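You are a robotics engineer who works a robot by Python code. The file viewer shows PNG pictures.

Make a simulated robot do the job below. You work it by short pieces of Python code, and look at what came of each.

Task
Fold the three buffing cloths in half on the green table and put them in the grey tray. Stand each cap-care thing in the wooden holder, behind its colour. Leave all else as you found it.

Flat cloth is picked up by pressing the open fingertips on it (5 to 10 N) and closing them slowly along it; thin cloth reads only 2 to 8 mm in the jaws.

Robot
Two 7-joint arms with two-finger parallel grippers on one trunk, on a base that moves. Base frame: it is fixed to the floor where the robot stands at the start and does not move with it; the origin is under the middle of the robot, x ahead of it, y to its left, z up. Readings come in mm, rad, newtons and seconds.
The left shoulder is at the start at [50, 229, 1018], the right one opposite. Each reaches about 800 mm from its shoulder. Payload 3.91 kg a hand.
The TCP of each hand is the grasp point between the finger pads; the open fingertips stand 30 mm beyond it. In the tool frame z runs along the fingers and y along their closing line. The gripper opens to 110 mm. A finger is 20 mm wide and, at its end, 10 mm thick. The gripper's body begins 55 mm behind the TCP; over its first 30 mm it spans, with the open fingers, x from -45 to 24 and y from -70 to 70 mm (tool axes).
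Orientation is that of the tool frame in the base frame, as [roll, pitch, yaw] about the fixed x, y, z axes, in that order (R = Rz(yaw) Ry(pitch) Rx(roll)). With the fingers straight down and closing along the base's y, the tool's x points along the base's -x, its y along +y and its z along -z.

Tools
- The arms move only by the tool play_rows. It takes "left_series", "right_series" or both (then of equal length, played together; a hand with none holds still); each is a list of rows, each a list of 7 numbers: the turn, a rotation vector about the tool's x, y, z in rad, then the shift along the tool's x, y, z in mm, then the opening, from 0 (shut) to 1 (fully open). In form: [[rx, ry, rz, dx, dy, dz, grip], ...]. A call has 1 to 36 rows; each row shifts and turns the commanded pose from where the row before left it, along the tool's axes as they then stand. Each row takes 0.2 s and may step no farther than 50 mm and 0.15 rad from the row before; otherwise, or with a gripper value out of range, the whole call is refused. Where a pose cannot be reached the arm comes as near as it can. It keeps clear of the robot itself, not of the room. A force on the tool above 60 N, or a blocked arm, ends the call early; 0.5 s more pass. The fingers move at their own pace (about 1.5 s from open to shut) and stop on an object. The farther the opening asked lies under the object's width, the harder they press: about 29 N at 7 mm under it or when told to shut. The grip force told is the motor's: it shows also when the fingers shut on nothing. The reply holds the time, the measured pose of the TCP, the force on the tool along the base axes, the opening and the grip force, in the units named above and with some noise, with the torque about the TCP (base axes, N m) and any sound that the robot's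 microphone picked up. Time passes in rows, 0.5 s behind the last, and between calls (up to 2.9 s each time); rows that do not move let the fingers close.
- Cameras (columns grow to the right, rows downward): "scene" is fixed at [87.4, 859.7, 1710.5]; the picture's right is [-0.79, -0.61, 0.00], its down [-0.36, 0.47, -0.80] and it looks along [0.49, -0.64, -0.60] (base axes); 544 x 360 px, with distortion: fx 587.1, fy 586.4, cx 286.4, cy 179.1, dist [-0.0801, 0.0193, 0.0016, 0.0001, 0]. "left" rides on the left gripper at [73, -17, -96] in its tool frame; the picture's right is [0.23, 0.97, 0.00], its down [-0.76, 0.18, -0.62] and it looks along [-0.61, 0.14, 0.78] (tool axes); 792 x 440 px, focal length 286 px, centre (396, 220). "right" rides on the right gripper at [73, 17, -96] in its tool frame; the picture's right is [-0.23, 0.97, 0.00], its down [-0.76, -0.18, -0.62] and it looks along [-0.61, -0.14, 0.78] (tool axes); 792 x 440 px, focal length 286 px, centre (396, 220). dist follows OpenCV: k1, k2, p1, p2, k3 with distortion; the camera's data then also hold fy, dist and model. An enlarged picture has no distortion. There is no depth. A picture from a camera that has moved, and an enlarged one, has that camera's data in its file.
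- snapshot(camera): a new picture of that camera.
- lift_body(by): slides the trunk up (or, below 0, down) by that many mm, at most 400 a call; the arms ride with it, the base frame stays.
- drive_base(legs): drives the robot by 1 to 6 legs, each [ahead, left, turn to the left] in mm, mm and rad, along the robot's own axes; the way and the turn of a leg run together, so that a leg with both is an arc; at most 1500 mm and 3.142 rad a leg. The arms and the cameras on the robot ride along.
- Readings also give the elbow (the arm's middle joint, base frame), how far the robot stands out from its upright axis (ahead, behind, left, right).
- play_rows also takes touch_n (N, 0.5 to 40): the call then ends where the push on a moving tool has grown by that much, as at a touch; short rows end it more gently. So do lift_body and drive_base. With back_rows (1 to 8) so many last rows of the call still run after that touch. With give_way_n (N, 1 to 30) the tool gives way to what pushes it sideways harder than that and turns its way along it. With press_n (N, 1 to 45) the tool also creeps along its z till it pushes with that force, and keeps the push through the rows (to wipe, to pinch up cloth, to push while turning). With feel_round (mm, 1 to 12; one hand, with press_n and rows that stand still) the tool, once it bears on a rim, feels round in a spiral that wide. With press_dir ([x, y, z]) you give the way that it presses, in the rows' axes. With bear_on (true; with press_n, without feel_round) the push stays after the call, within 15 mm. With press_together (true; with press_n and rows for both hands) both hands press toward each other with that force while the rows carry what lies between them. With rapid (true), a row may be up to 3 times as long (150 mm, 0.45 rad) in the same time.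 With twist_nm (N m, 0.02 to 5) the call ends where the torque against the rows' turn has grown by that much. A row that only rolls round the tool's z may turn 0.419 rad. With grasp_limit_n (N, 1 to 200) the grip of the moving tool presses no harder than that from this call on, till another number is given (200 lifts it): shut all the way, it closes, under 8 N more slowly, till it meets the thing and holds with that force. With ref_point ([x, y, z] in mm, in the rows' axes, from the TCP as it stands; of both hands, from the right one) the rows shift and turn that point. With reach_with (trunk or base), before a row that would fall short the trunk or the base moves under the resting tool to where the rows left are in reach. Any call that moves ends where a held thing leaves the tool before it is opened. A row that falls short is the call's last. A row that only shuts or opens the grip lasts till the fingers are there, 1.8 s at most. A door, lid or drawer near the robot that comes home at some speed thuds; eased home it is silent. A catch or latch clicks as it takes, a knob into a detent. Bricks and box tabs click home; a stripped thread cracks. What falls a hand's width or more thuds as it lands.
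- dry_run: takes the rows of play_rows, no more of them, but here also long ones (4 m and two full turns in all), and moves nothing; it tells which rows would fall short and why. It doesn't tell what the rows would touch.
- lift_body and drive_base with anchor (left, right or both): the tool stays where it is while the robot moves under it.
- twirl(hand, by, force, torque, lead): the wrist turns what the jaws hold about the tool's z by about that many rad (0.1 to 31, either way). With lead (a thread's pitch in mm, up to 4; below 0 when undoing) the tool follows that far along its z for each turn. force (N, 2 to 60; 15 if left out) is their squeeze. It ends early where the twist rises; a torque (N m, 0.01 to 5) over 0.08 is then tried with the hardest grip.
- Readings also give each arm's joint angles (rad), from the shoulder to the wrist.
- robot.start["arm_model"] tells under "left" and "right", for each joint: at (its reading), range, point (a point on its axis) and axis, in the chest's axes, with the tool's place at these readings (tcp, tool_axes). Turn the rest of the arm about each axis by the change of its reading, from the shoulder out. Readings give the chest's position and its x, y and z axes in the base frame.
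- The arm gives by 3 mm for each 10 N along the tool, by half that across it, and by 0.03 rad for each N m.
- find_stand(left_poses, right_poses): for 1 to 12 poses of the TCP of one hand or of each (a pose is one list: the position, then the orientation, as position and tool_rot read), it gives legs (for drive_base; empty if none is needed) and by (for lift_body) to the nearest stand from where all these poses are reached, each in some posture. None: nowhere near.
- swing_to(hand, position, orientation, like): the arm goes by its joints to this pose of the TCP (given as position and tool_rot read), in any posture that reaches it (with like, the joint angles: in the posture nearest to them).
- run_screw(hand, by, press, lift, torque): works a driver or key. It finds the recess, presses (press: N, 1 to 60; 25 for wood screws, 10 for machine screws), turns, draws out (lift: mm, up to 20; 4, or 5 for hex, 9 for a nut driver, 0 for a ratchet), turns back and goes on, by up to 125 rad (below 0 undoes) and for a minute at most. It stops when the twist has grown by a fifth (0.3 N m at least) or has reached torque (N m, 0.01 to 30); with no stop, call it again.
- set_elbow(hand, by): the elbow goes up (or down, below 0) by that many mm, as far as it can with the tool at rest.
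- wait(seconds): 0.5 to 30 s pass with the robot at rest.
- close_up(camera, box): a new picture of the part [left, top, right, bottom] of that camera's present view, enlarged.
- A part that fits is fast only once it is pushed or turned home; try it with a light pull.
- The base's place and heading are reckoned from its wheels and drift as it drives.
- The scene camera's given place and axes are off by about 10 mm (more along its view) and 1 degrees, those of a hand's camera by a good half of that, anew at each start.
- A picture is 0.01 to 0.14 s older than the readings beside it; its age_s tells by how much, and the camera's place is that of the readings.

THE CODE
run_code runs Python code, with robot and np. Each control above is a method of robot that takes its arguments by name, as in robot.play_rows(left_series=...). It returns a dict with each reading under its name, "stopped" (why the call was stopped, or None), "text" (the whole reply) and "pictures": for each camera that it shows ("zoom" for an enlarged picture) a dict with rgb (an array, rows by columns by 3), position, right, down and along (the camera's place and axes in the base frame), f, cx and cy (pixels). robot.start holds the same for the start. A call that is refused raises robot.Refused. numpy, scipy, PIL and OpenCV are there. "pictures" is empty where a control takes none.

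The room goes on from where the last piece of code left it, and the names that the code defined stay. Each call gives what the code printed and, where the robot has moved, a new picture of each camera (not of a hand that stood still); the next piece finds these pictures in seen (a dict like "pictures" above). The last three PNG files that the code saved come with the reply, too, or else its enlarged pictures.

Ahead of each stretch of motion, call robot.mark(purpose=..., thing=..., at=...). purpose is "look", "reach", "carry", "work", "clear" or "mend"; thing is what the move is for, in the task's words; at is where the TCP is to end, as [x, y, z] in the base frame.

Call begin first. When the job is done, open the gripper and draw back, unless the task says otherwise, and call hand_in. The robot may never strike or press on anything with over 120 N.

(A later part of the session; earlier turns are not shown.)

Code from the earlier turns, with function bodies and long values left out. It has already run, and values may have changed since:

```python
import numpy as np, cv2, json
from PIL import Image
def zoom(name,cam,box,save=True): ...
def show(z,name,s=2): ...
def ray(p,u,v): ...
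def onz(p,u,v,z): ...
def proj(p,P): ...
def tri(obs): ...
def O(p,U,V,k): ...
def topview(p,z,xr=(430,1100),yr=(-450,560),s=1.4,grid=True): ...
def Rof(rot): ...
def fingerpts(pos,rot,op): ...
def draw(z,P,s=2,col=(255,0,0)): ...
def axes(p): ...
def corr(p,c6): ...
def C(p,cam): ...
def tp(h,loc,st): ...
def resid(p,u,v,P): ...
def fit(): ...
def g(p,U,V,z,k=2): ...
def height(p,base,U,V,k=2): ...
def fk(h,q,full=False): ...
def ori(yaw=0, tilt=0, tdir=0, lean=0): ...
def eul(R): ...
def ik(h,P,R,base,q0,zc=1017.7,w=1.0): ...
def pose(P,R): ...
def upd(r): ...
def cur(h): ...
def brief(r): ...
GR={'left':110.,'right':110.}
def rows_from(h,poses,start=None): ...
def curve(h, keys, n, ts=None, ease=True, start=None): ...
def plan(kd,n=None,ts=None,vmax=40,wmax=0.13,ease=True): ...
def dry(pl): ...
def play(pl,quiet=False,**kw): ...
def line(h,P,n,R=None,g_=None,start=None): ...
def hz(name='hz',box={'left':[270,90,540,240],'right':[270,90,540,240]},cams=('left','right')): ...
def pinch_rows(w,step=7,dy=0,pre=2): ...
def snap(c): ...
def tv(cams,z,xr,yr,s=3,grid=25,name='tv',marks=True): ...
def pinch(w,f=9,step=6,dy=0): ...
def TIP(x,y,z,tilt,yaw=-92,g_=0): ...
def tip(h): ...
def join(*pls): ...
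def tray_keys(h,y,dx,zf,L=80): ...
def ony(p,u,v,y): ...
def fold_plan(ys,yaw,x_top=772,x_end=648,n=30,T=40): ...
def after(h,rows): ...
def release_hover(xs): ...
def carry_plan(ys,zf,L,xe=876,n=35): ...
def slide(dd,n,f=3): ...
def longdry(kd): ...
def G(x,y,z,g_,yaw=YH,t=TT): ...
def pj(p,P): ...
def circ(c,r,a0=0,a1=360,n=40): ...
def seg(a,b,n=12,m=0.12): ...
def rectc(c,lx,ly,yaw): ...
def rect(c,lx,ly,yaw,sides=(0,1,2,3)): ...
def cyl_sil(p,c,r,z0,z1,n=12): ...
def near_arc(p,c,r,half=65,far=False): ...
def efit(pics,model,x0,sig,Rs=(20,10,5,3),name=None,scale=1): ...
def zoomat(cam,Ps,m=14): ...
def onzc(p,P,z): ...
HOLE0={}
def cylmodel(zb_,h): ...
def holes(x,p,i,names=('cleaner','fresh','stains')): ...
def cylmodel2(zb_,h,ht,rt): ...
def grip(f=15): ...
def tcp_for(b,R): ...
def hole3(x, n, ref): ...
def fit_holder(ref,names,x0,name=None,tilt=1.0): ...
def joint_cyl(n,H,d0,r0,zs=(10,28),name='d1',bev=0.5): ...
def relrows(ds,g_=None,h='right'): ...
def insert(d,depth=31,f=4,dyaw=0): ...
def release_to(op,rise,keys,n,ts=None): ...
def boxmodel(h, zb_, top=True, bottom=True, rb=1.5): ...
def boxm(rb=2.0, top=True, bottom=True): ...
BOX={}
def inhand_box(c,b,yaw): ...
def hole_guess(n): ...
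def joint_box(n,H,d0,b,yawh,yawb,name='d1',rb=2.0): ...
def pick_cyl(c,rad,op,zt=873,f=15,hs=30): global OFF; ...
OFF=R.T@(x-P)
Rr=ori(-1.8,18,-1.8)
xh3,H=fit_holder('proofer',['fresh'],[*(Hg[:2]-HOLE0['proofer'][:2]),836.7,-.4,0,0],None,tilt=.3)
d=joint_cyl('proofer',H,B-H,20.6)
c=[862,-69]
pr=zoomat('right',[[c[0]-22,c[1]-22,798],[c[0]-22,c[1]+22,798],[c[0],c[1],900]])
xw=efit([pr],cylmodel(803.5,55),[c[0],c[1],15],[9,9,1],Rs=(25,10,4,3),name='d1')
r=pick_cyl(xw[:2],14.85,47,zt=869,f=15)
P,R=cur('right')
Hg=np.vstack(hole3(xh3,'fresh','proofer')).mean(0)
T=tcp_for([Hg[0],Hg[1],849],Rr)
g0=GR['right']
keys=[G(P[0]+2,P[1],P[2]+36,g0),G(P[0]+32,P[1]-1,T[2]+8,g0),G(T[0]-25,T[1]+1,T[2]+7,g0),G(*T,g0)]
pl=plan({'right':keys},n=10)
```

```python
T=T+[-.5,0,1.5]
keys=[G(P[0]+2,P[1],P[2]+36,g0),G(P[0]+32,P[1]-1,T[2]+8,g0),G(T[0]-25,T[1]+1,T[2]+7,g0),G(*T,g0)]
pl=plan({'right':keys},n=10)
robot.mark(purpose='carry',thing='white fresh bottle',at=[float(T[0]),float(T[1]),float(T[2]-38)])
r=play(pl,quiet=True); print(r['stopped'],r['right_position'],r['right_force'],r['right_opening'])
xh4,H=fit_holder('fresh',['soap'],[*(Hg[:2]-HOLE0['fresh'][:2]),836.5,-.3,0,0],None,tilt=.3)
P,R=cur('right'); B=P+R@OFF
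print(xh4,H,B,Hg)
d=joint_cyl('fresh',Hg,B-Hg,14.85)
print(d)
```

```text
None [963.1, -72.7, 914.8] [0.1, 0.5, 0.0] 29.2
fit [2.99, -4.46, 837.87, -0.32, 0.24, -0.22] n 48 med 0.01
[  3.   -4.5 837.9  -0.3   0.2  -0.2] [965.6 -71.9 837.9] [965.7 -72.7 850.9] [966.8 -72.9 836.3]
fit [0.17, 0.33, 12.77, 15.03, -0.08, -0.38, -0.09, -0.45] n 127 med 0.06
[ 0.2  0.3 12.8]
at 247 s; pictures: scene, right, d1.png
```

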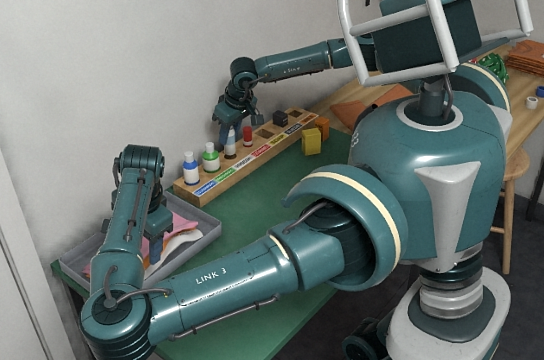

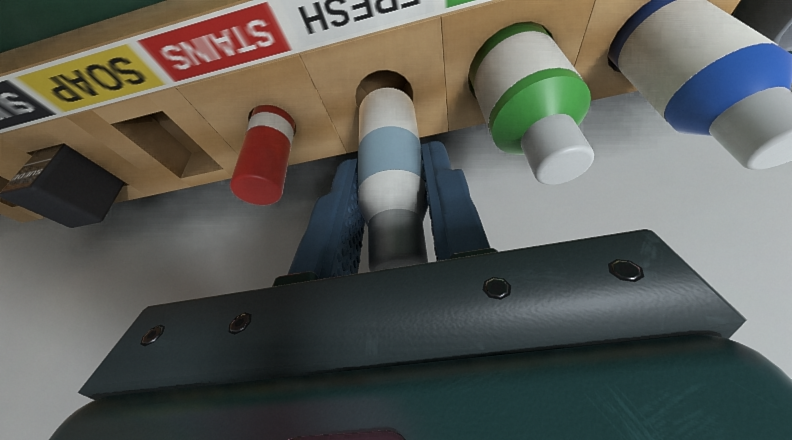

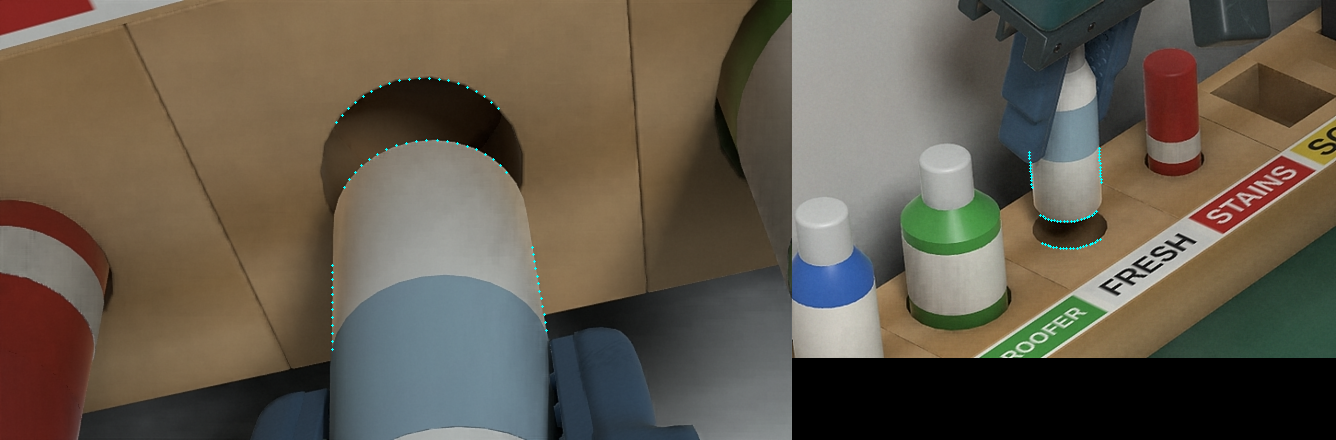

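```python
r=insert(d,depth=29)
print(r['right_joint angles'])
print(BOX, HOLE0)
print([ (j['at'],j['range']) for j in robot.start['arm_model']['right']['joints']] if 'joints' in robot.start['arm_model']['right'] else robot.start['arm_model']['right'])
```

```text
stopped in row 11 (right hand): the force on the tool changed by as much as was asked; the commanded pose now lies on the row's line, as far along as the tool got [962.8, -73.4, 876.9] [0.0, 0.5, 0.7] [-0.05, 0.05, 0.01] sunk 25.1
[1.501, 0.503, -1.772, 1.248, -1.801, 1.112, -2.274]
{'suede': array([ 856.8, -118.8,   37.4,   25.6,   -1.8,  802.5,   58.7]), 'soap': array([ 834.7, -253.4,   45.4,   31.4,   54.1,  802.5,   64.2]), 'wax': array([ 849.8, -327.1,   30.1,   30. ,    0.5,  802.5,   60.4])} {'cleaner': array([966.9,  70.7,  19.1]), 'proofer': array([964.7,   1.6,  22.1]), 'fresh': array([962.6, -67.5,  16.3]), 'stains': array([ 960.5, -136.7,   13.3]), 'soap': array([ 958.8, -206.3,   48. ,   34.4,   -1.6]), 'suede': array([ 956.6, -275.3,   40.2,   28.4,   -1. ]), 'wax': array([ 954.5, -344.4,   33.4,   33.1,   -1.6])}
{'at': [2.28149, 0.76061, -1.98514, 1.49679, -1.08263, 1.72194, -2.474], 'range': [[-1.15192, 2.96706], [-0.40143, 2.56563], [-2.56563, 2.56563], [0.03491, 2.51327], [-2.86234, 2.86234], [-2.00713, 2.00713], [-3.00197, 3.00197]], 'point': [[50.0, -164.6, 0.0], [50.0, -229.0, 0.0], [101.1, -293.1, 43.9], [235.0, -429.4, 148.6], [319.7, -385.6, 171.4], [478.7, -261.1, 200.2], [478.3, -261.3, 145.2]], 'axis': [[0.0, -1.0, 0.0], [0.6523, 0.0, -0.7579], [0.5491, -0.6894, 0.4726], [-0.3868, 0.2916, 0.8748], [0.7794, 0.6104, 0.1411], [-0.6167, 0.7872, 0.001], [-0.0081, -0.0051, -1.0]], 'slides': [False, False, False, False, False, False, False], 'tcp': [477.2, -262.0, 10.2], 'tool_axes': [[-1.0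, 0.0031, 0.0081], [0.003, 1.0, -0.0051], [-0.0081, -0.0051, -1.0]]}
at 250 s; pictures: scene, right
```

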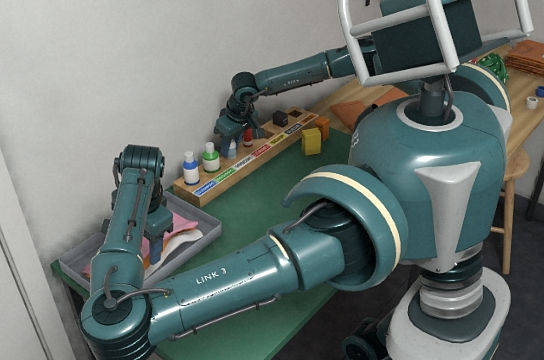

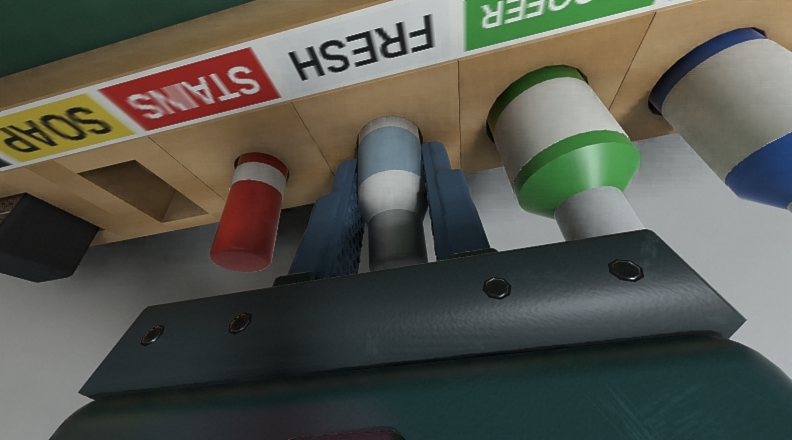

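```python
def dryk(keys,n=24):
    pl=plan({'right':keys},n=n); r=robot.dry_run(**pl); return r['text']
P,R=cur('right')
up=(P+[0,0,70],R,45)
def GB(c,yaw,z,op,t=18,back=5.5): 
    return G(c[0]-back*np.cos(np.radians(yaw)),c[1]-back*np.sin(np.radians(yaw)),z,op,yaw,t)
cs=[836,-257]; hs_=[962,-211.5]; cw=[851,-331]; hw=[957,-350]
for t in (18,8,0,-10):
    for yaw in (54,-126):
        print(t,yaw,dryk([up,GB(cs,yaw,918,45,t),GB(cs,yaw,867,45,t)]))
        print('   place',dryk([up,GB(cs,yaw,918,45,t),GB(cs,yaw,867,45,t),GB(cs,yaw,925,45,t),GB(hs_,-2,915,45,t),GB(hs_,-2,875,45,t)],36))
for t in (18,25,10):
    print('wax',t,dryk([up,GB(cw,0,918,45,t),GB(cw,0,867,45,t),GB(cw,0,925,45,t),GB(hw,-2,915,45,t),GB(hw,-2,872,45,t)],36))
```

```text
18 54 right hand would fall short: row 14, 15, 16, 17, 18, 19, 20, 21 (row 14: joint 7 at its end (1 is at the shoulder); short by 7.0 mm and 0.035 rad; another posture of the arm reaches the last pose; with reach_with the robot looks for a place from which the rows are in reach)
   place right hand would fall short: row 12, 13, 14, 15, 16, 17 (row 12: joint 7 at its end (1 is at the shoulder); short by 25.0 mm and 0.07 rad; another posture of the arm reaches the last pose; with reach_with the robot looks for a place from which the rows are in reach)
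18 -126 every row is in reach
   place every row is in reach
8 54 right hand would fall short: row 14, 15, 16, 17, 18, 19, 20, 21 (row 14: joint 7 at its end (1 is at the shoulder); short by 8.0 mm and 0.035 rad; another posture of the arm reaches the last pose; with reach_with the robot looks for a place from which the rows are in reach)
   place right hand would fall short: row 12, 13, 14, 15, 16, 17 (row 12: joint 7 at its end (1 is at the shoulder); short by 25.0 mm and 0.07 rad; another posture of the arm reaches the last pose; with reach_with the robot looks for a place from which the rows are in reach)
8 -126 every row is in reach
   place every row is in reach
0 54 right hand would fall short: row 14, 15, 16, 17, 18, 19, 20, 21 (row 14: joint 7 at its end (1 is at the shoulder); short by 8.0 mm and 0.035 rad; another posture of the arm reaches the last pose; with reach_with the robot looks for a place from which the rows are in reach)
   place right hand would fall short: row 12, 13, 14, 15, 16, 17 (row 12: joint 7 at its end (1 is at the shoulder); short by 24.0 mm and 0.07 rad; another posture of the arm reaches the last pose; with reach_with the robot looks for a place from which the rows are in reach)
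0 -126 every row is in reach
   place every row is in reach
-10 54 right hand would fall short: row 14, 15, 16, 17, 18, 19, 20, 21, 23 (row 14: joint 7 at its end (1 is at the shoulder); short by 9.0 mm and 0.035 rad; another posture of the arm reaches the last pose; with reach_with the robot looks for a place from which the rows are in reach)
   place right hand would fall short: row 12, 13, 14, 15, 16, 17, 18, 19, 36 (row 12: joint 7 at its end (1 is at the shoulder); short by 20.0 mm and 0.07 rad; another posture of the arm reaches the last pose; with reach_with the robot looks for a place from which the rows are in reach)
-10 -126 every row is in reach
   place every row is in reach
wax 18 every row is in reach
wax 25 every row is in reach
wax 10 right hand would fall short: row 32, 33, 35 (row 32: joint 7 at its end (1 is at the shoulder); short by 5.0 mm and 0.0 rad; another posture of the arm reaches the last pose; with reach_with the robot looks for a place from which the rows are in reach)
at 250 s; pictures: scene
```

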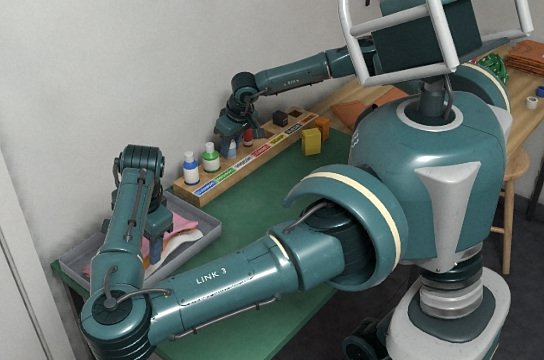

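```python
P,R=cur('right')
kh=GB(cs,-126,918,46)
keys=[G(905,-135,950,44,-35,18),G(860,-215,936,46,-92,18),kh]
pl=release_to(42,68,keys,25,ts=[0.16,0.40,0.76,1.0])
a=np.abs(np.array(pl['right_series'])); print(np.linalg.norm(a[:,:3],axis=1).max(),np.linalg.norm(a[:,3:6],axis=1).max())
dry(pl)
cv=curve('right',[(P+[0,0,68],R,42)]+keys,25,ts=[0.16,0.40,0.76,1.0])
for p_,R_,g_ in cv:
    pts=[p_+R_@np.array(q) for q in ([-45,70,-55],[-45,-70,-55],[24,70,-55],[24,-70,-55],[73,17,-96],[-45,70,-85],[-45,-70,-85])]
    print(np.round(p_),round(max(q[0] for q in pts)),np.round(p_+R_@[10,0,30]))
```

```text
0.118095640270272 21.356607437430743
27 rows; every row is in reach
[963. -73. 887.] 991 [963. -73. 855.]
[963. -73. 907.] 991 [963. -73. 875.]
[963. -73. 928.] 991 [963. -73. 897.]
[963. -73. 942.] 991 [963. -73. 910.]
[962. -74. 946.] 993 [962. -74. 914.]
[955. -81. 947.] 993 [955. -81. 916.]
[944. -92. 948.] 988 [943. -92. 917.]
[ 930. -106.  949.] 980 [ 930. -106.  918.]
[ 917. -121.  950.] 972 [ 916. -121.  918.]
[ 906. -133.  950.] 967 [ 906. -133.  918.]
[ 899. -144.  950.] 964 [ 899. -143.  918.]
[ 893. -154.  949.] 962 [ 893. -154.  917.]
[ 887. -164.  948.] 959 [ 887. -164.  916.]
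[ 881. -174.  946.] 955 [ 881. -174.  914.]
[ 876. -184.  944.] 951 [ 876. -183.  912.]
[ 872. -193.  942.] 946 [ 871. -193.  910.]
[ 867. -202.  940.] 940 [ 867. -202.  908.]
[ 863. -210.  937.] 933 [ 863. -210.  906.]
[ 858. -218.  935.] 931 [ 858. -218.  903.]
[ 854. -226.  932.] 930 [ 854. -225.  901.]
[ 850. -233.  929.] 929 [ 850. -232.  898.]
[ 847. -239.  926.] 926 [ 847. -239.  894.]
[ 843. -246.  922.] 924 [ 843. -245.  891.]
[ 840. -250.  920.] 921 [ 841. -250.  888.]
[ 839. -253.  918.] 919 [ 839. -252.  886.]
at 250 s; pictures: scene
```

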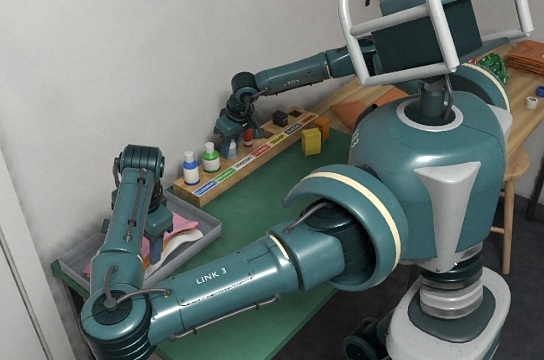

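```python
robot.mark(purpose='reach',thing='yellow soap box',at=[float(kh[0][0]),float(kh[0][1]),867])
r=play(pl,quiet=True); print(r['stopped'],r['right_position'],r['right_force'],r['right_opening'],r['right_joint angles'])
b=BOX['soap']; c=[836,-257,803]
pr=zoomat('right',rectc(c,b[2]+14,b[3]+14,54)+rectc(np.array(c)+[0,0,b[6]],b[2]+8,b[3]+8,54))
xs=efit([pr],boxm(),[c[0],c[1],b[2],b[3],54,803,b[6]],[9,9,1,1,5,1,1],Rs=(25,12,6,3),name='d1')
```

```text
None [838.4, -252.0, 917.8] [-0.1, 0.5, 0.4] 45.3 [1.574, 0.864, -1.754, 1.442, -1.663, 1.686, -0.358]
fit [832.68, -258.96, 44.66, 32.52, 52.69, 803.32, 65.25] n 72 med 0.05
at 256 s; pictures: scene, right, d1.png
```

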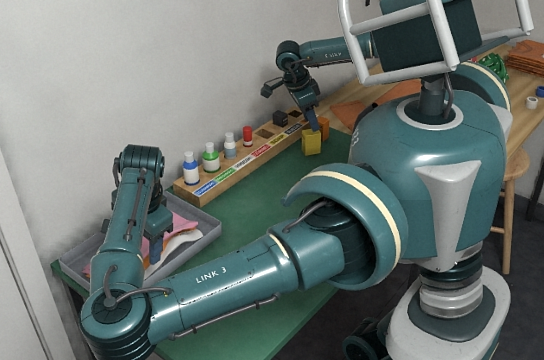

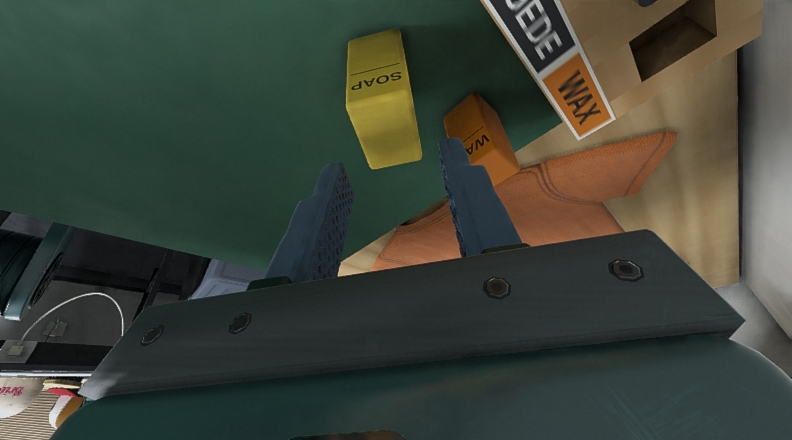

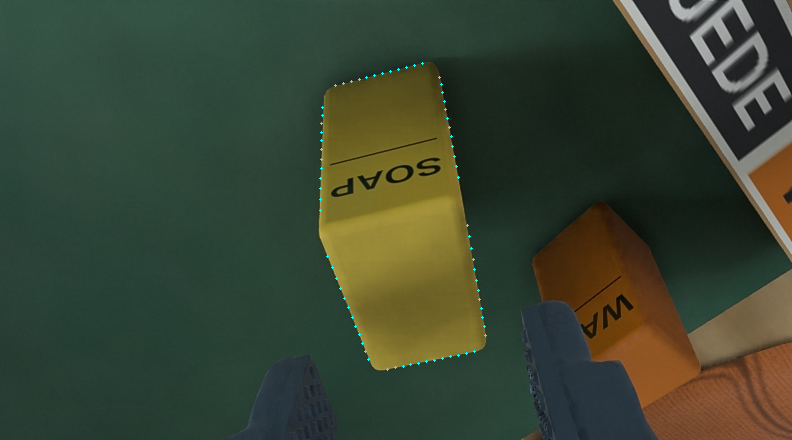

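```python
ys=xs[4]-180
k=GB(xs[:2],ys,867,46)
robot.mark(purpose='reach',thing='yellow soap box',at=[float(v) for v in k[0]])
r=play(plan({'right':[k]},n=5),quiet=True); print(r['stopped'],r['right_position'],r['right_force'])
r=grip(12); P,R=cur('right')
b=BOX['soap'].copy(); 
x=inhand_box([xs[0],xs[1],803.3],b,xs[4])
OFF=R.T@(np.array([x[0],x[1],x[5]])-P); print(OFF, P, np.degrees(np.arctan2(-R[0,1],R[1,1])))
```

```text
None [836.1, -254.6, 867.0] [0.0, 0.6, 0.5]
grip None 31.7 11.6 [0.1, 0.3, 0.5]
fit [835.42, -256.56, 45.38, 31.39, 52.48, 808.01, 64.19] n 48 med 0.43
[16.4  0.6 56.7] [ 836.2 -254.6  867. ] -127.1443537538582
at 259 s; pictures: scene, right, d1.png
```

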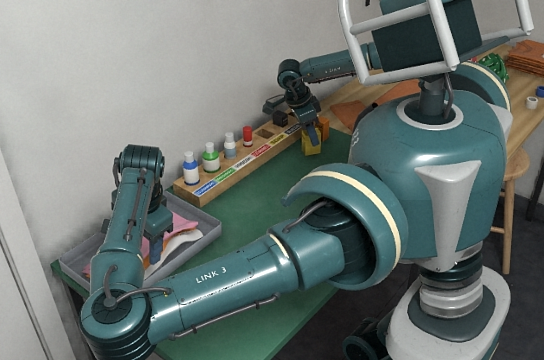

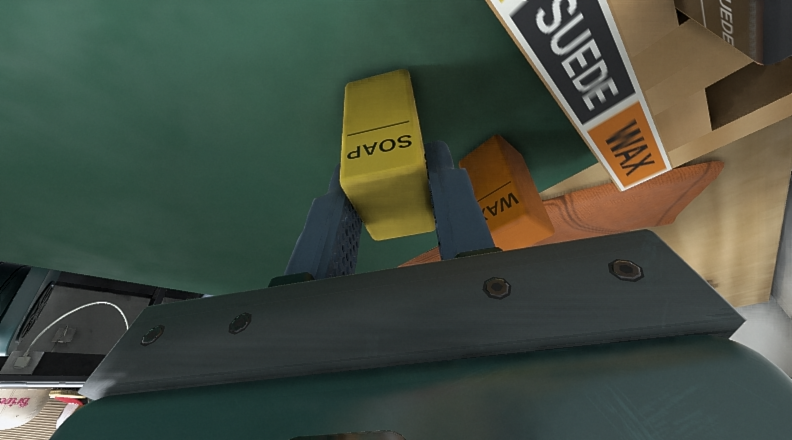

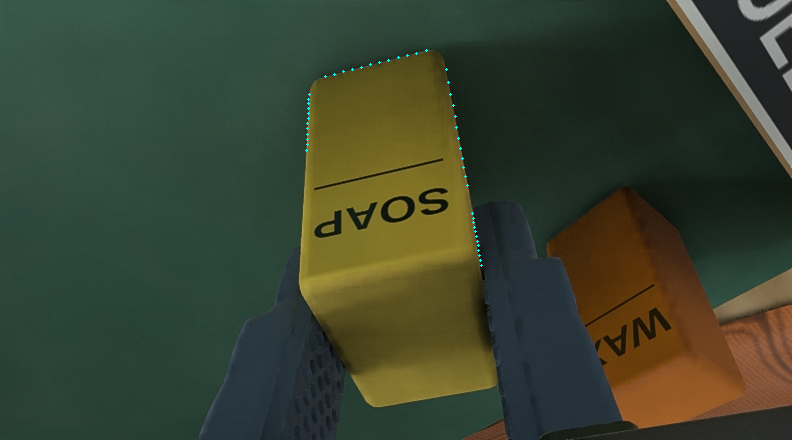

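```python
c=[xs[0],xs[1],803.3]
pr=zoomat('right',rectc(c,52,38,xs[4])+rectc(np.array(c)+[0,0,65],47,34,xs[4]))
x=efit([pr],boxm(top=True),[xs[0],xs[1],45.2,32.1,xs[4],803.3,64.5],[3,3,.5,.3,2,.5,.7],Rs=(10,5,3),name='d1')
BOX['soap'][2:4]=x[2:4]; BOX['soap'][6]=x[6]
OFF=R.T@(np.array([x[0],x[1],x[5]])-P); print(OFF)
dyb=x[4]-180-np.degrees(np.arctan2(-R[0,1],R[1,1])); print('box yaw rel. to hand',dyb)
Hs1=np.vstack(hole3(xh4,'soap','fresh')).mean(0); print(Hs1,hole_guess('soap'))
Hs1=np.array([*hole_guess('soap')[:2],836.5])
yp=-2.1
Rp=ori(yp,18,yp); T=tcp_for([Hs1[0],Hs1[1],849],Rp); print(T)
g0=GR['right']
keys=[G(P[0]+1,P[1]+3,P[2]+32,g0,ys+3),G(858,-228,T[2]+12,g0,-78),G(895,-213,T[2]+12,g0,-22),G(T[0]-25,T[1],T[2]+8,g0,yp-2),G(*T,g0,yp)]
ts=[.12,.42,.72,.88,1]
pl=plan({'right':keys},n=23,ts=ts); dry(pl)
a=np.abs(np.array(pl['right_series'])); print(np.linalg.norm(a[:,:3],axis=1).max(),np.linalg.norm(a[:,3:6],axis=1).max())
for p_,R_,g_ in curve('right',keys,23,ts): print(np.round(p_),np.round(p_+R_@OFF),round(np.degrees(np.arctan2(-R_[0,1],R_[1,1]))))
```

```text
fit [832.6, -258.52, 46.78, 32.39, 51.52, 803.48, 63.83] n 72 med 0.5
[14.7 -0.4 62. ]
box yaw rel. to hand -1.338361406921237
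[ 961.  -210.7  837.3] [ 961.9 -211.9  836.3]
[ 956.8 -211.3  912.5]
23 rows; every row is in reach
0.15224055780635914 11.764395500055336
[ 836. -254.  873.] [ 833. -258.  809.] -127
[ 836. -254.  885.] [ 833. -258.  821.] -126
[ 837. -252.  896.] [ 834. -256.  833.] -125
[ 838. -250.  903.] [ 835. -255.  840.] -120
[ 840. -247.  909.] [ 837. -252.  845.] -113
[ 843. -243.  914.] [ 841. -248.  851.] -105
[ 846. -239.  919.] [ 845. -244.  855.] -98
[ 850. -235.  922.] [ 850. -240.  859.] -91
[ 855. -231.  924.] [ 855. -236.  860.] -84
[ 859. -227.  925.] [ 860. -233.  861.] -76
[ 863. -224.  925.] [ 865. -229.  861.] -67
[ 868. -222.  925.] [ 871. -226.  861.] -59
[ 874. -219.  925.] [ 877. -223.  861.] -50
[ 880. -216.  925.] [ 883. -220.  861.] -41
[ 886. -214.  925.] [ 890. -218.  861.] -33
[ 893. -213.  925.] [ 898. -216.  861.] -24
[ 902. -212.  924.] [ 907. -214.  861.] -18
[ 913. -212.  923.] [ 918. -213.  860.] -13
[ 925. -211.  922.] [ 930. -212.  858.] -7
[ 935. -211.  920.] [ 941. -212.  856.] -4
[ 945. -211.  917.] [ 950. -212.  853.] -3
[ 953. -211.  914.] [ 958. -212.  851.] -2
[ 957. -211.  913.] [ 962. -212.  849.] -2
at 259 s; pictures: scene, d1.png
```

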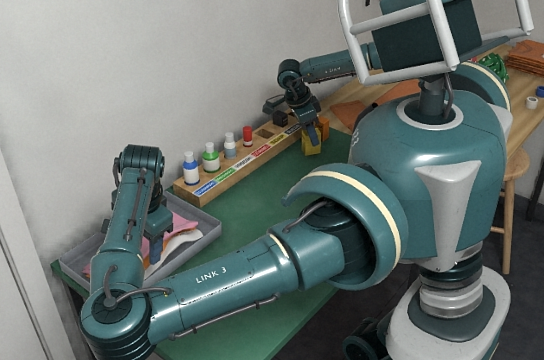

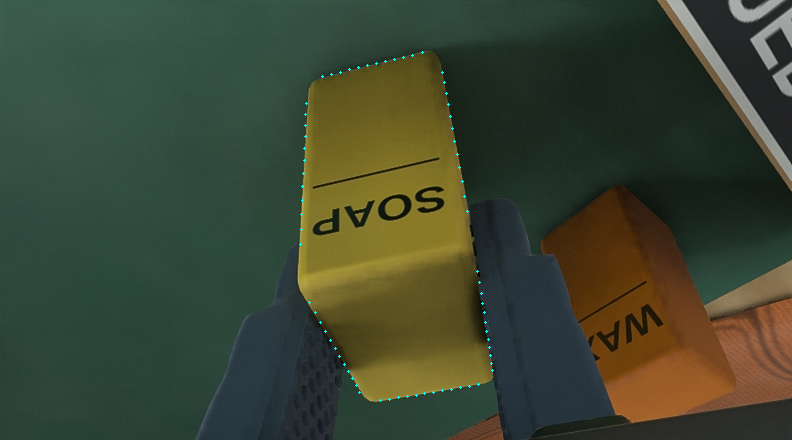

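```python
BOX['soap'][2:4]=[45.3,32.0]; BOX['soap'][6]=64.5
x=efit([pr],boxm(top=False),[xs[0],xs[1],45.3,32.0,xs[4],803.3,64.5],[3,3,.01,.01,1,.3,.01],Rs=(10,5,3))
OFF=R.T@(np.array([x[0],x[1],x[5]])-P); print(OFF)
T=tcp_for([Hs1[0],Hs1[1],849],Rp); print(T)
keys=[G(P[0]+1,P[1]+3,P[2]+32,g0,ys+3),G(858,-228,T[2]+12,g0,-78),G(895,-213,T[2]+12,g0,-22),G(T[0]-25,T[1],T[2]+8,g0,yp-2),G(*T,g0,yp)]
pl=plan({'right':keys},n=25,ts=ts)
robot.mark(purpose='carry',thing='yellow soap box',at=[float(T[0]),float(T[1]),float(T[2]-38)])
r=play(pl,quiet=True); print(r['stopped'],r['right_position'],r['right_force'],r['right_opening'],r['right_joint angles'])
P,R=cur('right'); B=P+R@OFF
Hw=hole_guess('wax')
xh5,_=fit_holder('wax',['wax'],[*(Hw[:2]-HOLE0['wax'][:2]),836.3,-.35,0,0],None,tilt=.1)
print(np.vstack(hole3(xh5,'soap','wax')).mean(0),B)
yb=np.degrees(np.arctan2(-R[0,1],R[1,1]))
d=joint_box('soap',Hs1,B-Hs1,BOX['soap'],-2.1,yb); print(d,yb)
```

```text
fit [834.22, -257.68, 45.3, 32.0, 52.91, 805.08, 64.5] n 36 med 0.03
[15.8  0.4 60. ]
[ 958.4 -212.1  910.9]
None [957.9, -212.5, 910.8] [0.0, 0.4, -0.6] 31.7 [1.573, 0.791, -1.777, 1.279, -1.676, 1.105, -2.56]
fit [1.88, -5.05, 836.53, -0.51, -0.07, 0.05] n 48 med 0.02
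[ 961.9 -211.4  836.4] [ 961.3 -211.8  848.9]
fit [-1.27, 0.03, 11.65, -0.36, -0.3, -0.11, 0.08, -0.07] n 115 med 0.06
[-1.3  0.  11.7 -0.4] -2.3465469718104166
at 264 s; pictures: scene, right, d1.png
```

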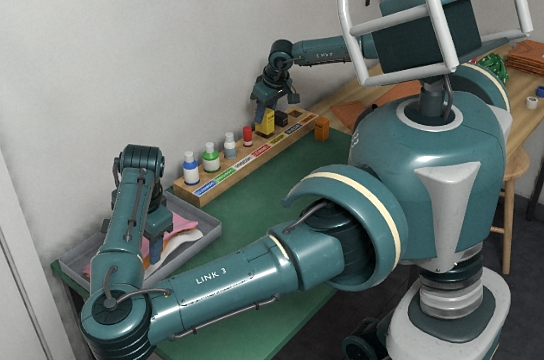

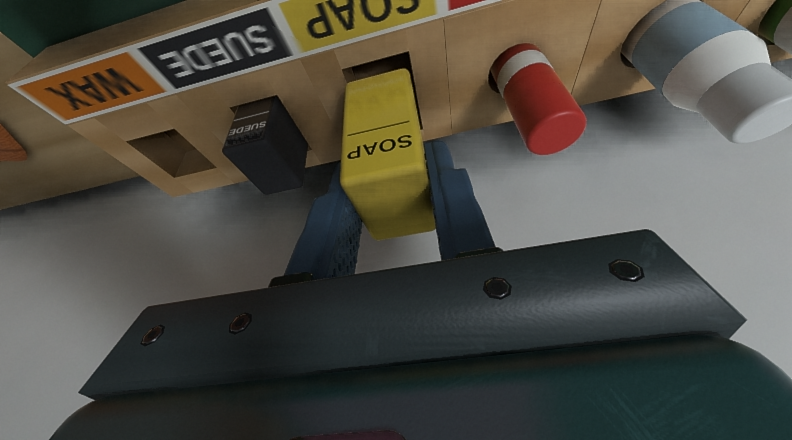

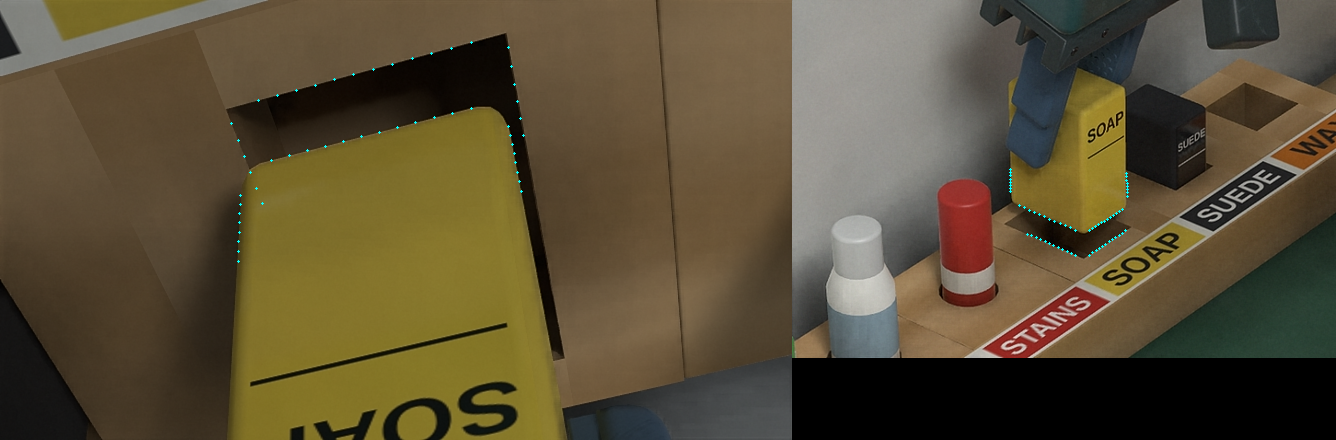

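```python
r=insert(d[:3],depth=29)
```

```text
stopped in row 11 (right hand): the force on the tool changed by as much as was asked; the commanded pose now lies on the row's line, as far along as the tool got [959.2, -213.0, 874.4] [0.3, 0.4, 0.8] [-0.08, 0.07, 0.01] sunk 24.7
at 267 s; pictures: scene, right
```

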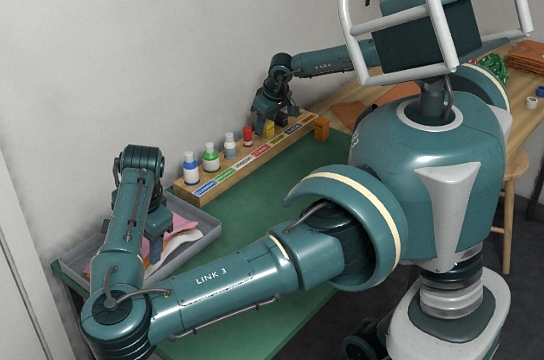

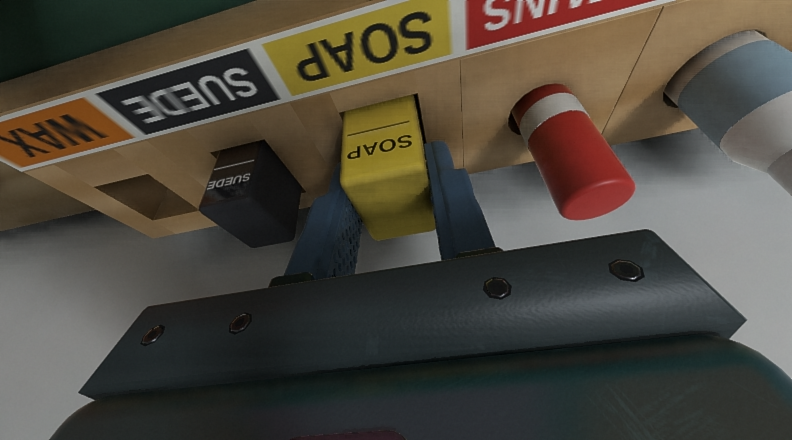

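```python
kh=GB(cw,0,914,44,20)
pl=release_to(44,44,[G(905,-268,925,44,-1,19),kh],12)
dry(pl)
robot.mark(purpose='reach',thing='orange wax box',at=[float(kh[0][0]),float(kh[0][1]),865])
r=play(pl,quiet=True); print(r['stopped'],r['right_position'],r['right_force'],r['right_opening'],r['right_joint angles'])
b=BOX['wax']; c=[851,-331,803]
pr=zoomat('right',rectc(c,b[2]+14,b[3]+14,0)+rectc(np.array(c)+[0,0,b[6]],b[2]+8,b[3]+8,0))
xs=efit([pr],boxm(),[c[0],c[1],b[2],b[3],0,803,b[6]],[9,9,1,1,5,1,1],Rs=(25,12,6,3),name='d1')
```

```text
14 rows; every row is in reach
None [845.9, -330.8, 913.7] [0.2, 0.5, 0.4] 43.7 [1.576, 1.302, -1.765, 1.67, -1.737, 1.063, -2.719]
fit [853.06, -329.58, 37.47, 31.37, -0.9, 803.55, 61.17] n 70 med 0.1
at 271 s; pictures: scene, right, d1.png
```

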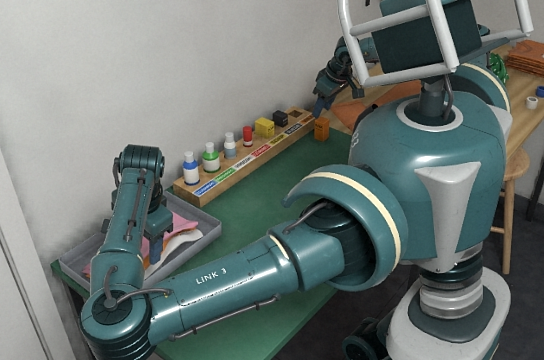

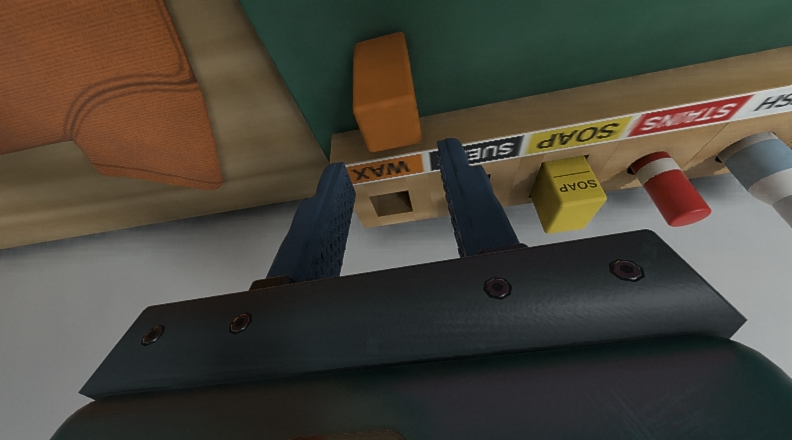

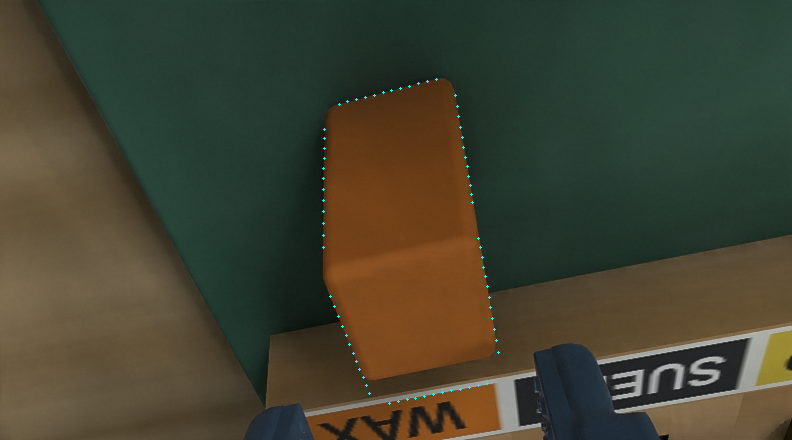

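```python
xs=efit([pr],boxm(),[849.7,-329.5,30.5,31,-.9,803.5,60.8],[3,3,1,1,3,.7,1],Rs=(6,4,3),name='d1')
```

```text
fit [849.08, -329.66, 29.46, 31.15, -0.96, 803.49, 61.18] n 72 med 0.05
at 271 s; pictures: d1.png
```

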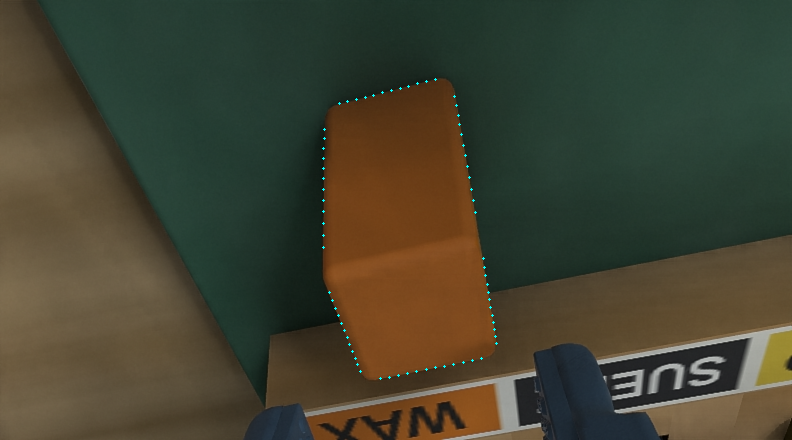

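```python
ys=xs[4]
k=GB([849.4,xs[1]],ys,865,44,20,6.0)
robot.mark(purpose='reach',thing='orange wax box',at=[float(v) for v in k[0]])
r=play(plan({'right':[k]},n=5),quiet=True); print(r['stopped'],r['right_position'],r['right_force'])
r=grip(12); P,R=cur('right')
BOX['wax'][2:4]=[30.2,r['right_opening']+.4]; BOX['wax'][6]=60.8; b=BOX['wax']
c=[xs[0],xs[1],803.4]
pr=zoomat('right',rectc(c,b[2]+6,b[3]+6,ys)+rectc(np.array(c)+[0,0,b[6]],b[2],b[3],ys))
x=efit([pr],boxm(top=False),[c[0],c[1],b[2],b[3],ys,803.4,b[6]],[3,3,.01,.3,2,.3,.01],Rs=(12,6,3),name='d1')
OFF=R.T@(np.array([x[0],x[1],x[5]])-P); print(OFF, P, np.degrees(np.arctan2(-R[0,1],R[1,1])))
Hw=np.vstack(hole3(xh5,'wax','wax')).mean(0); print(Hw)
yp=-2.1; Rp=ori(yp,20,yp); T=tcp_for([Hw[0],Hw[1],849],Rp); print(T)
g0=GR['right']
keys=[G(P[0]+2,P[1],P[2]+36,g0,ys,20),G(P[0]+32,P[1]-7,T[2]+8,g0,-1.5,20),G(T[0]-25,T[1]+3,T[2]+7,g0,yp,20),G(*T,g0,yp,20)]
pl=plan({'right':keys},n=10); dry(pl); dry(plan({'right':keys+[G(*(T-[0,0,40]),g0,yp,20)]},n=20))
for p_,R_,g_ in curve('right',keys,10): print(np.round(p_),np.round(p_+R_@OFF))
```

```text
None [843.2, -329.6, 864.7] [0.1, 0.3, 0.5]
grip None 30.6 11.1 [0.0, 0.5, 0.6]
fit [849.5, -329.48, 30.2, 31.13, -0.69, 803.43, 60.8] n 48 med 0.05
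[15.3  0.2 59.8] [ 843.1 -329.6  864.8] -0.9998941972204646
[ 956.4 -349.4  836.5]
[ 950.3 -349.4  910.4]
10 rows; every row is in reach
20 rows; every row is in reach
[ 843. -330.  873.] [ 850. -329.  812.]
[ 844. -330.  889.] [ 850. -329.  827.]
[ 846. -330.  903.] [ 852. -330.  841.]
[ 860. -333.  914.] [ 866. -333.  853.]
[ 878. -337.  918.] [ 884. -337.  857.]
[ 895. -341.  918.] [ 901. -341.  857.]
[ 913. -344.  918.] [ 919. -344.  856.]
[ 930. -347.  917.] [ 936. -347.  855.]
[ 944. -349.  913.] [ 950. -349.  852.]
[ 950. -349.  910.] [ 956. -349.  849.]
at 273 s; pictures: scene, right, d1.png
```

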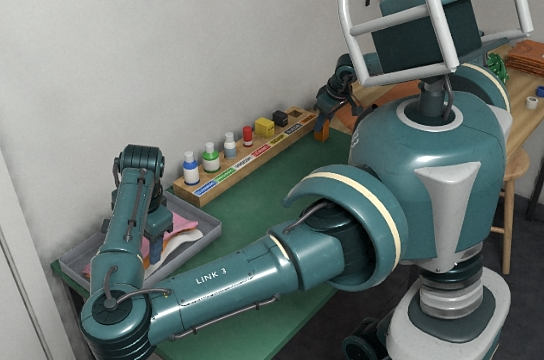

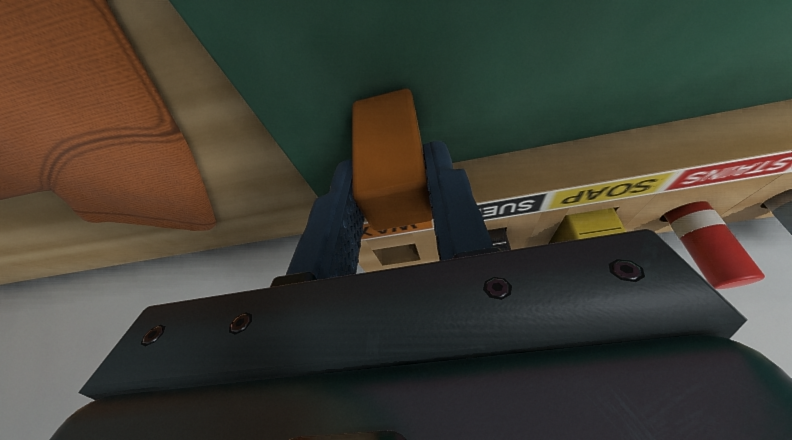

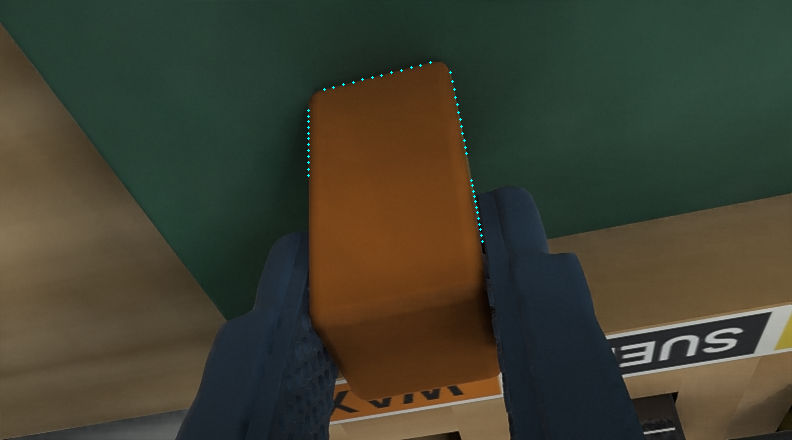

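```python
robot.mark(purpose='carry',thing='orange wax box',at=[float(T[0]),float(T[1]),float(T[2]-38)])
r=play(pl,quiet=True); print(r['stopped'],r['right_position'],r['right_force'],r['right_opening'],r['right_joint angles'])
P,R=cur('right'); B=P+R@OFF
yb=np.degrees(np.arctan2(-R[0,1],R[1,1]))
print(B-Hw)
d=joint_box('wax',Hw,B-Hw,BOX['wax'],-2.1,yb); print(d,yb)
```

```text
None [950.9, -349.3, 910.0] [0.1, 0.2, -0.1] 30.6 [1.531, 0.962, -1.728, 1.098, -1.564, 1.049, -2.948]
[ 0.5  0.6 12.1]
fit [-0.59, 1.54, 12.48, 0.29, 1.09, -1.02, 0.24, 0.35] n 116 med 0.07
[-0.6  1.5 12.5  0.3] -2.063250477131863
at 276 s; pictures: scene, right, d1.png
```

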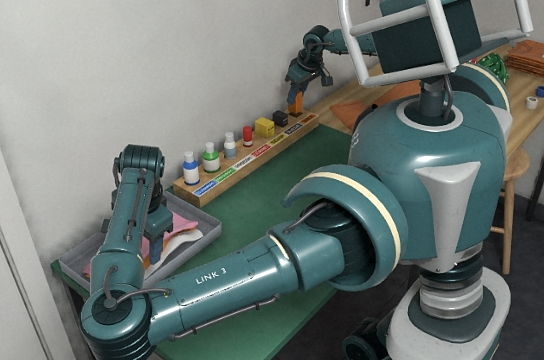

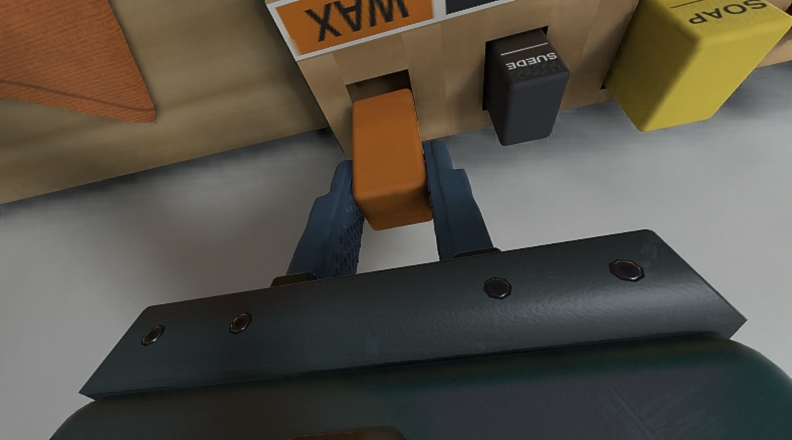

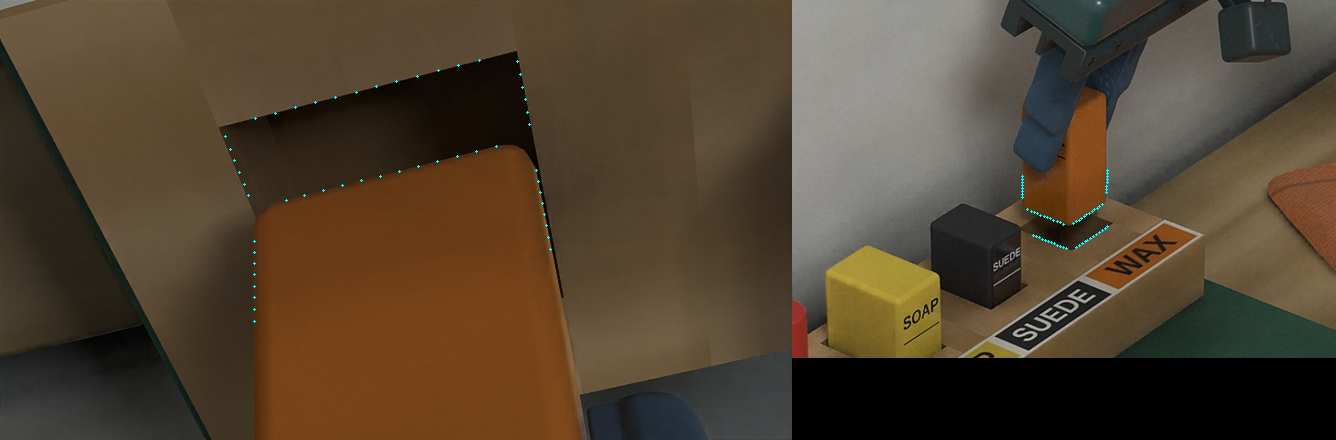

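```python
r=insert(d[:3],depth=29); print(r['right_joint angles'])
```

```text
stopped in row 11 (right hand): the force on the tool changed by as much as was asked; the commanded pose now lies on the row's line, as far along as the tool got [951.7, -351.0, 873.0] [-0.1, 0.1, 0.7] [-0.04, 0.0, 0.0] sunk 24.5
[1.452, 0.935, -1.726, 1.049, -1.56, 0.974, -2.967]
at 279 s; pictures: scene, right
```

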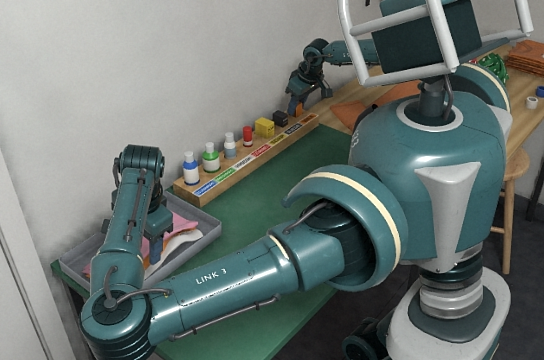

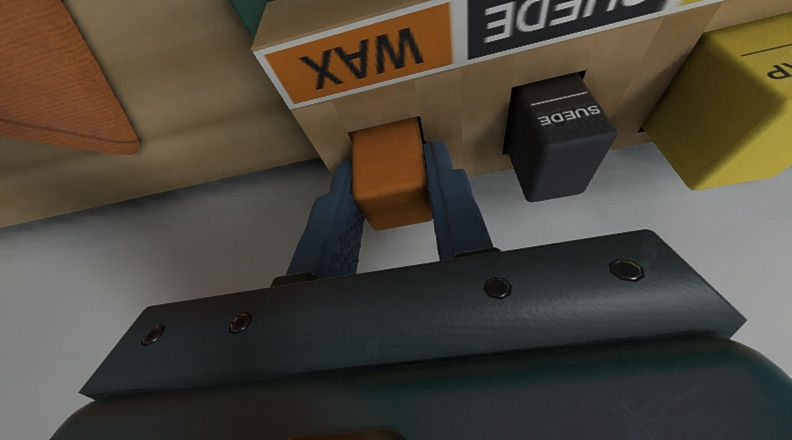

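```python
pl=release_to(44,45,[G(890,-325,965,75,-3,19),G(815,-285,995,100,-4,18)],11)
dry(pl)
robot.mark(purpose='clear',thing='orange wax box',at=[815,-285,995])
r=play(pl,quiet=True); print(r['stopped'],r['right_position'],r['right_force'],r['right_opening'])
a=robot.close_up(camera='scene',box=[165,90,365,230])['pictures']['zoom']['rgb']
b_=robot.close_up(camera='scene',box=[60,170,260,310])['pictures']['zoom']['rgb']
l=robot.snapshot(camera='left')['pictures']['left']['rgb']
Image.fromarray(cv2.resize(a,None,fx=2,fy=2,interpolation=cv2.INTER_CUBIC)).save('f1.png')
Image.fromarray(cv2.resize(b_,None,fx=2,fy=2,interpolation=cv2.INTER_CUBIC)).save('f2.png')
Image.fromarray(l).save('f3.png')
```

```text
13 rows; every row is in reach
None [814.4, -284.1, 994.8] [0.2, 0.3, 0.5] 100.5
at 283 s; pictures: scene, right, f1.png, f2.png, f3.png
```

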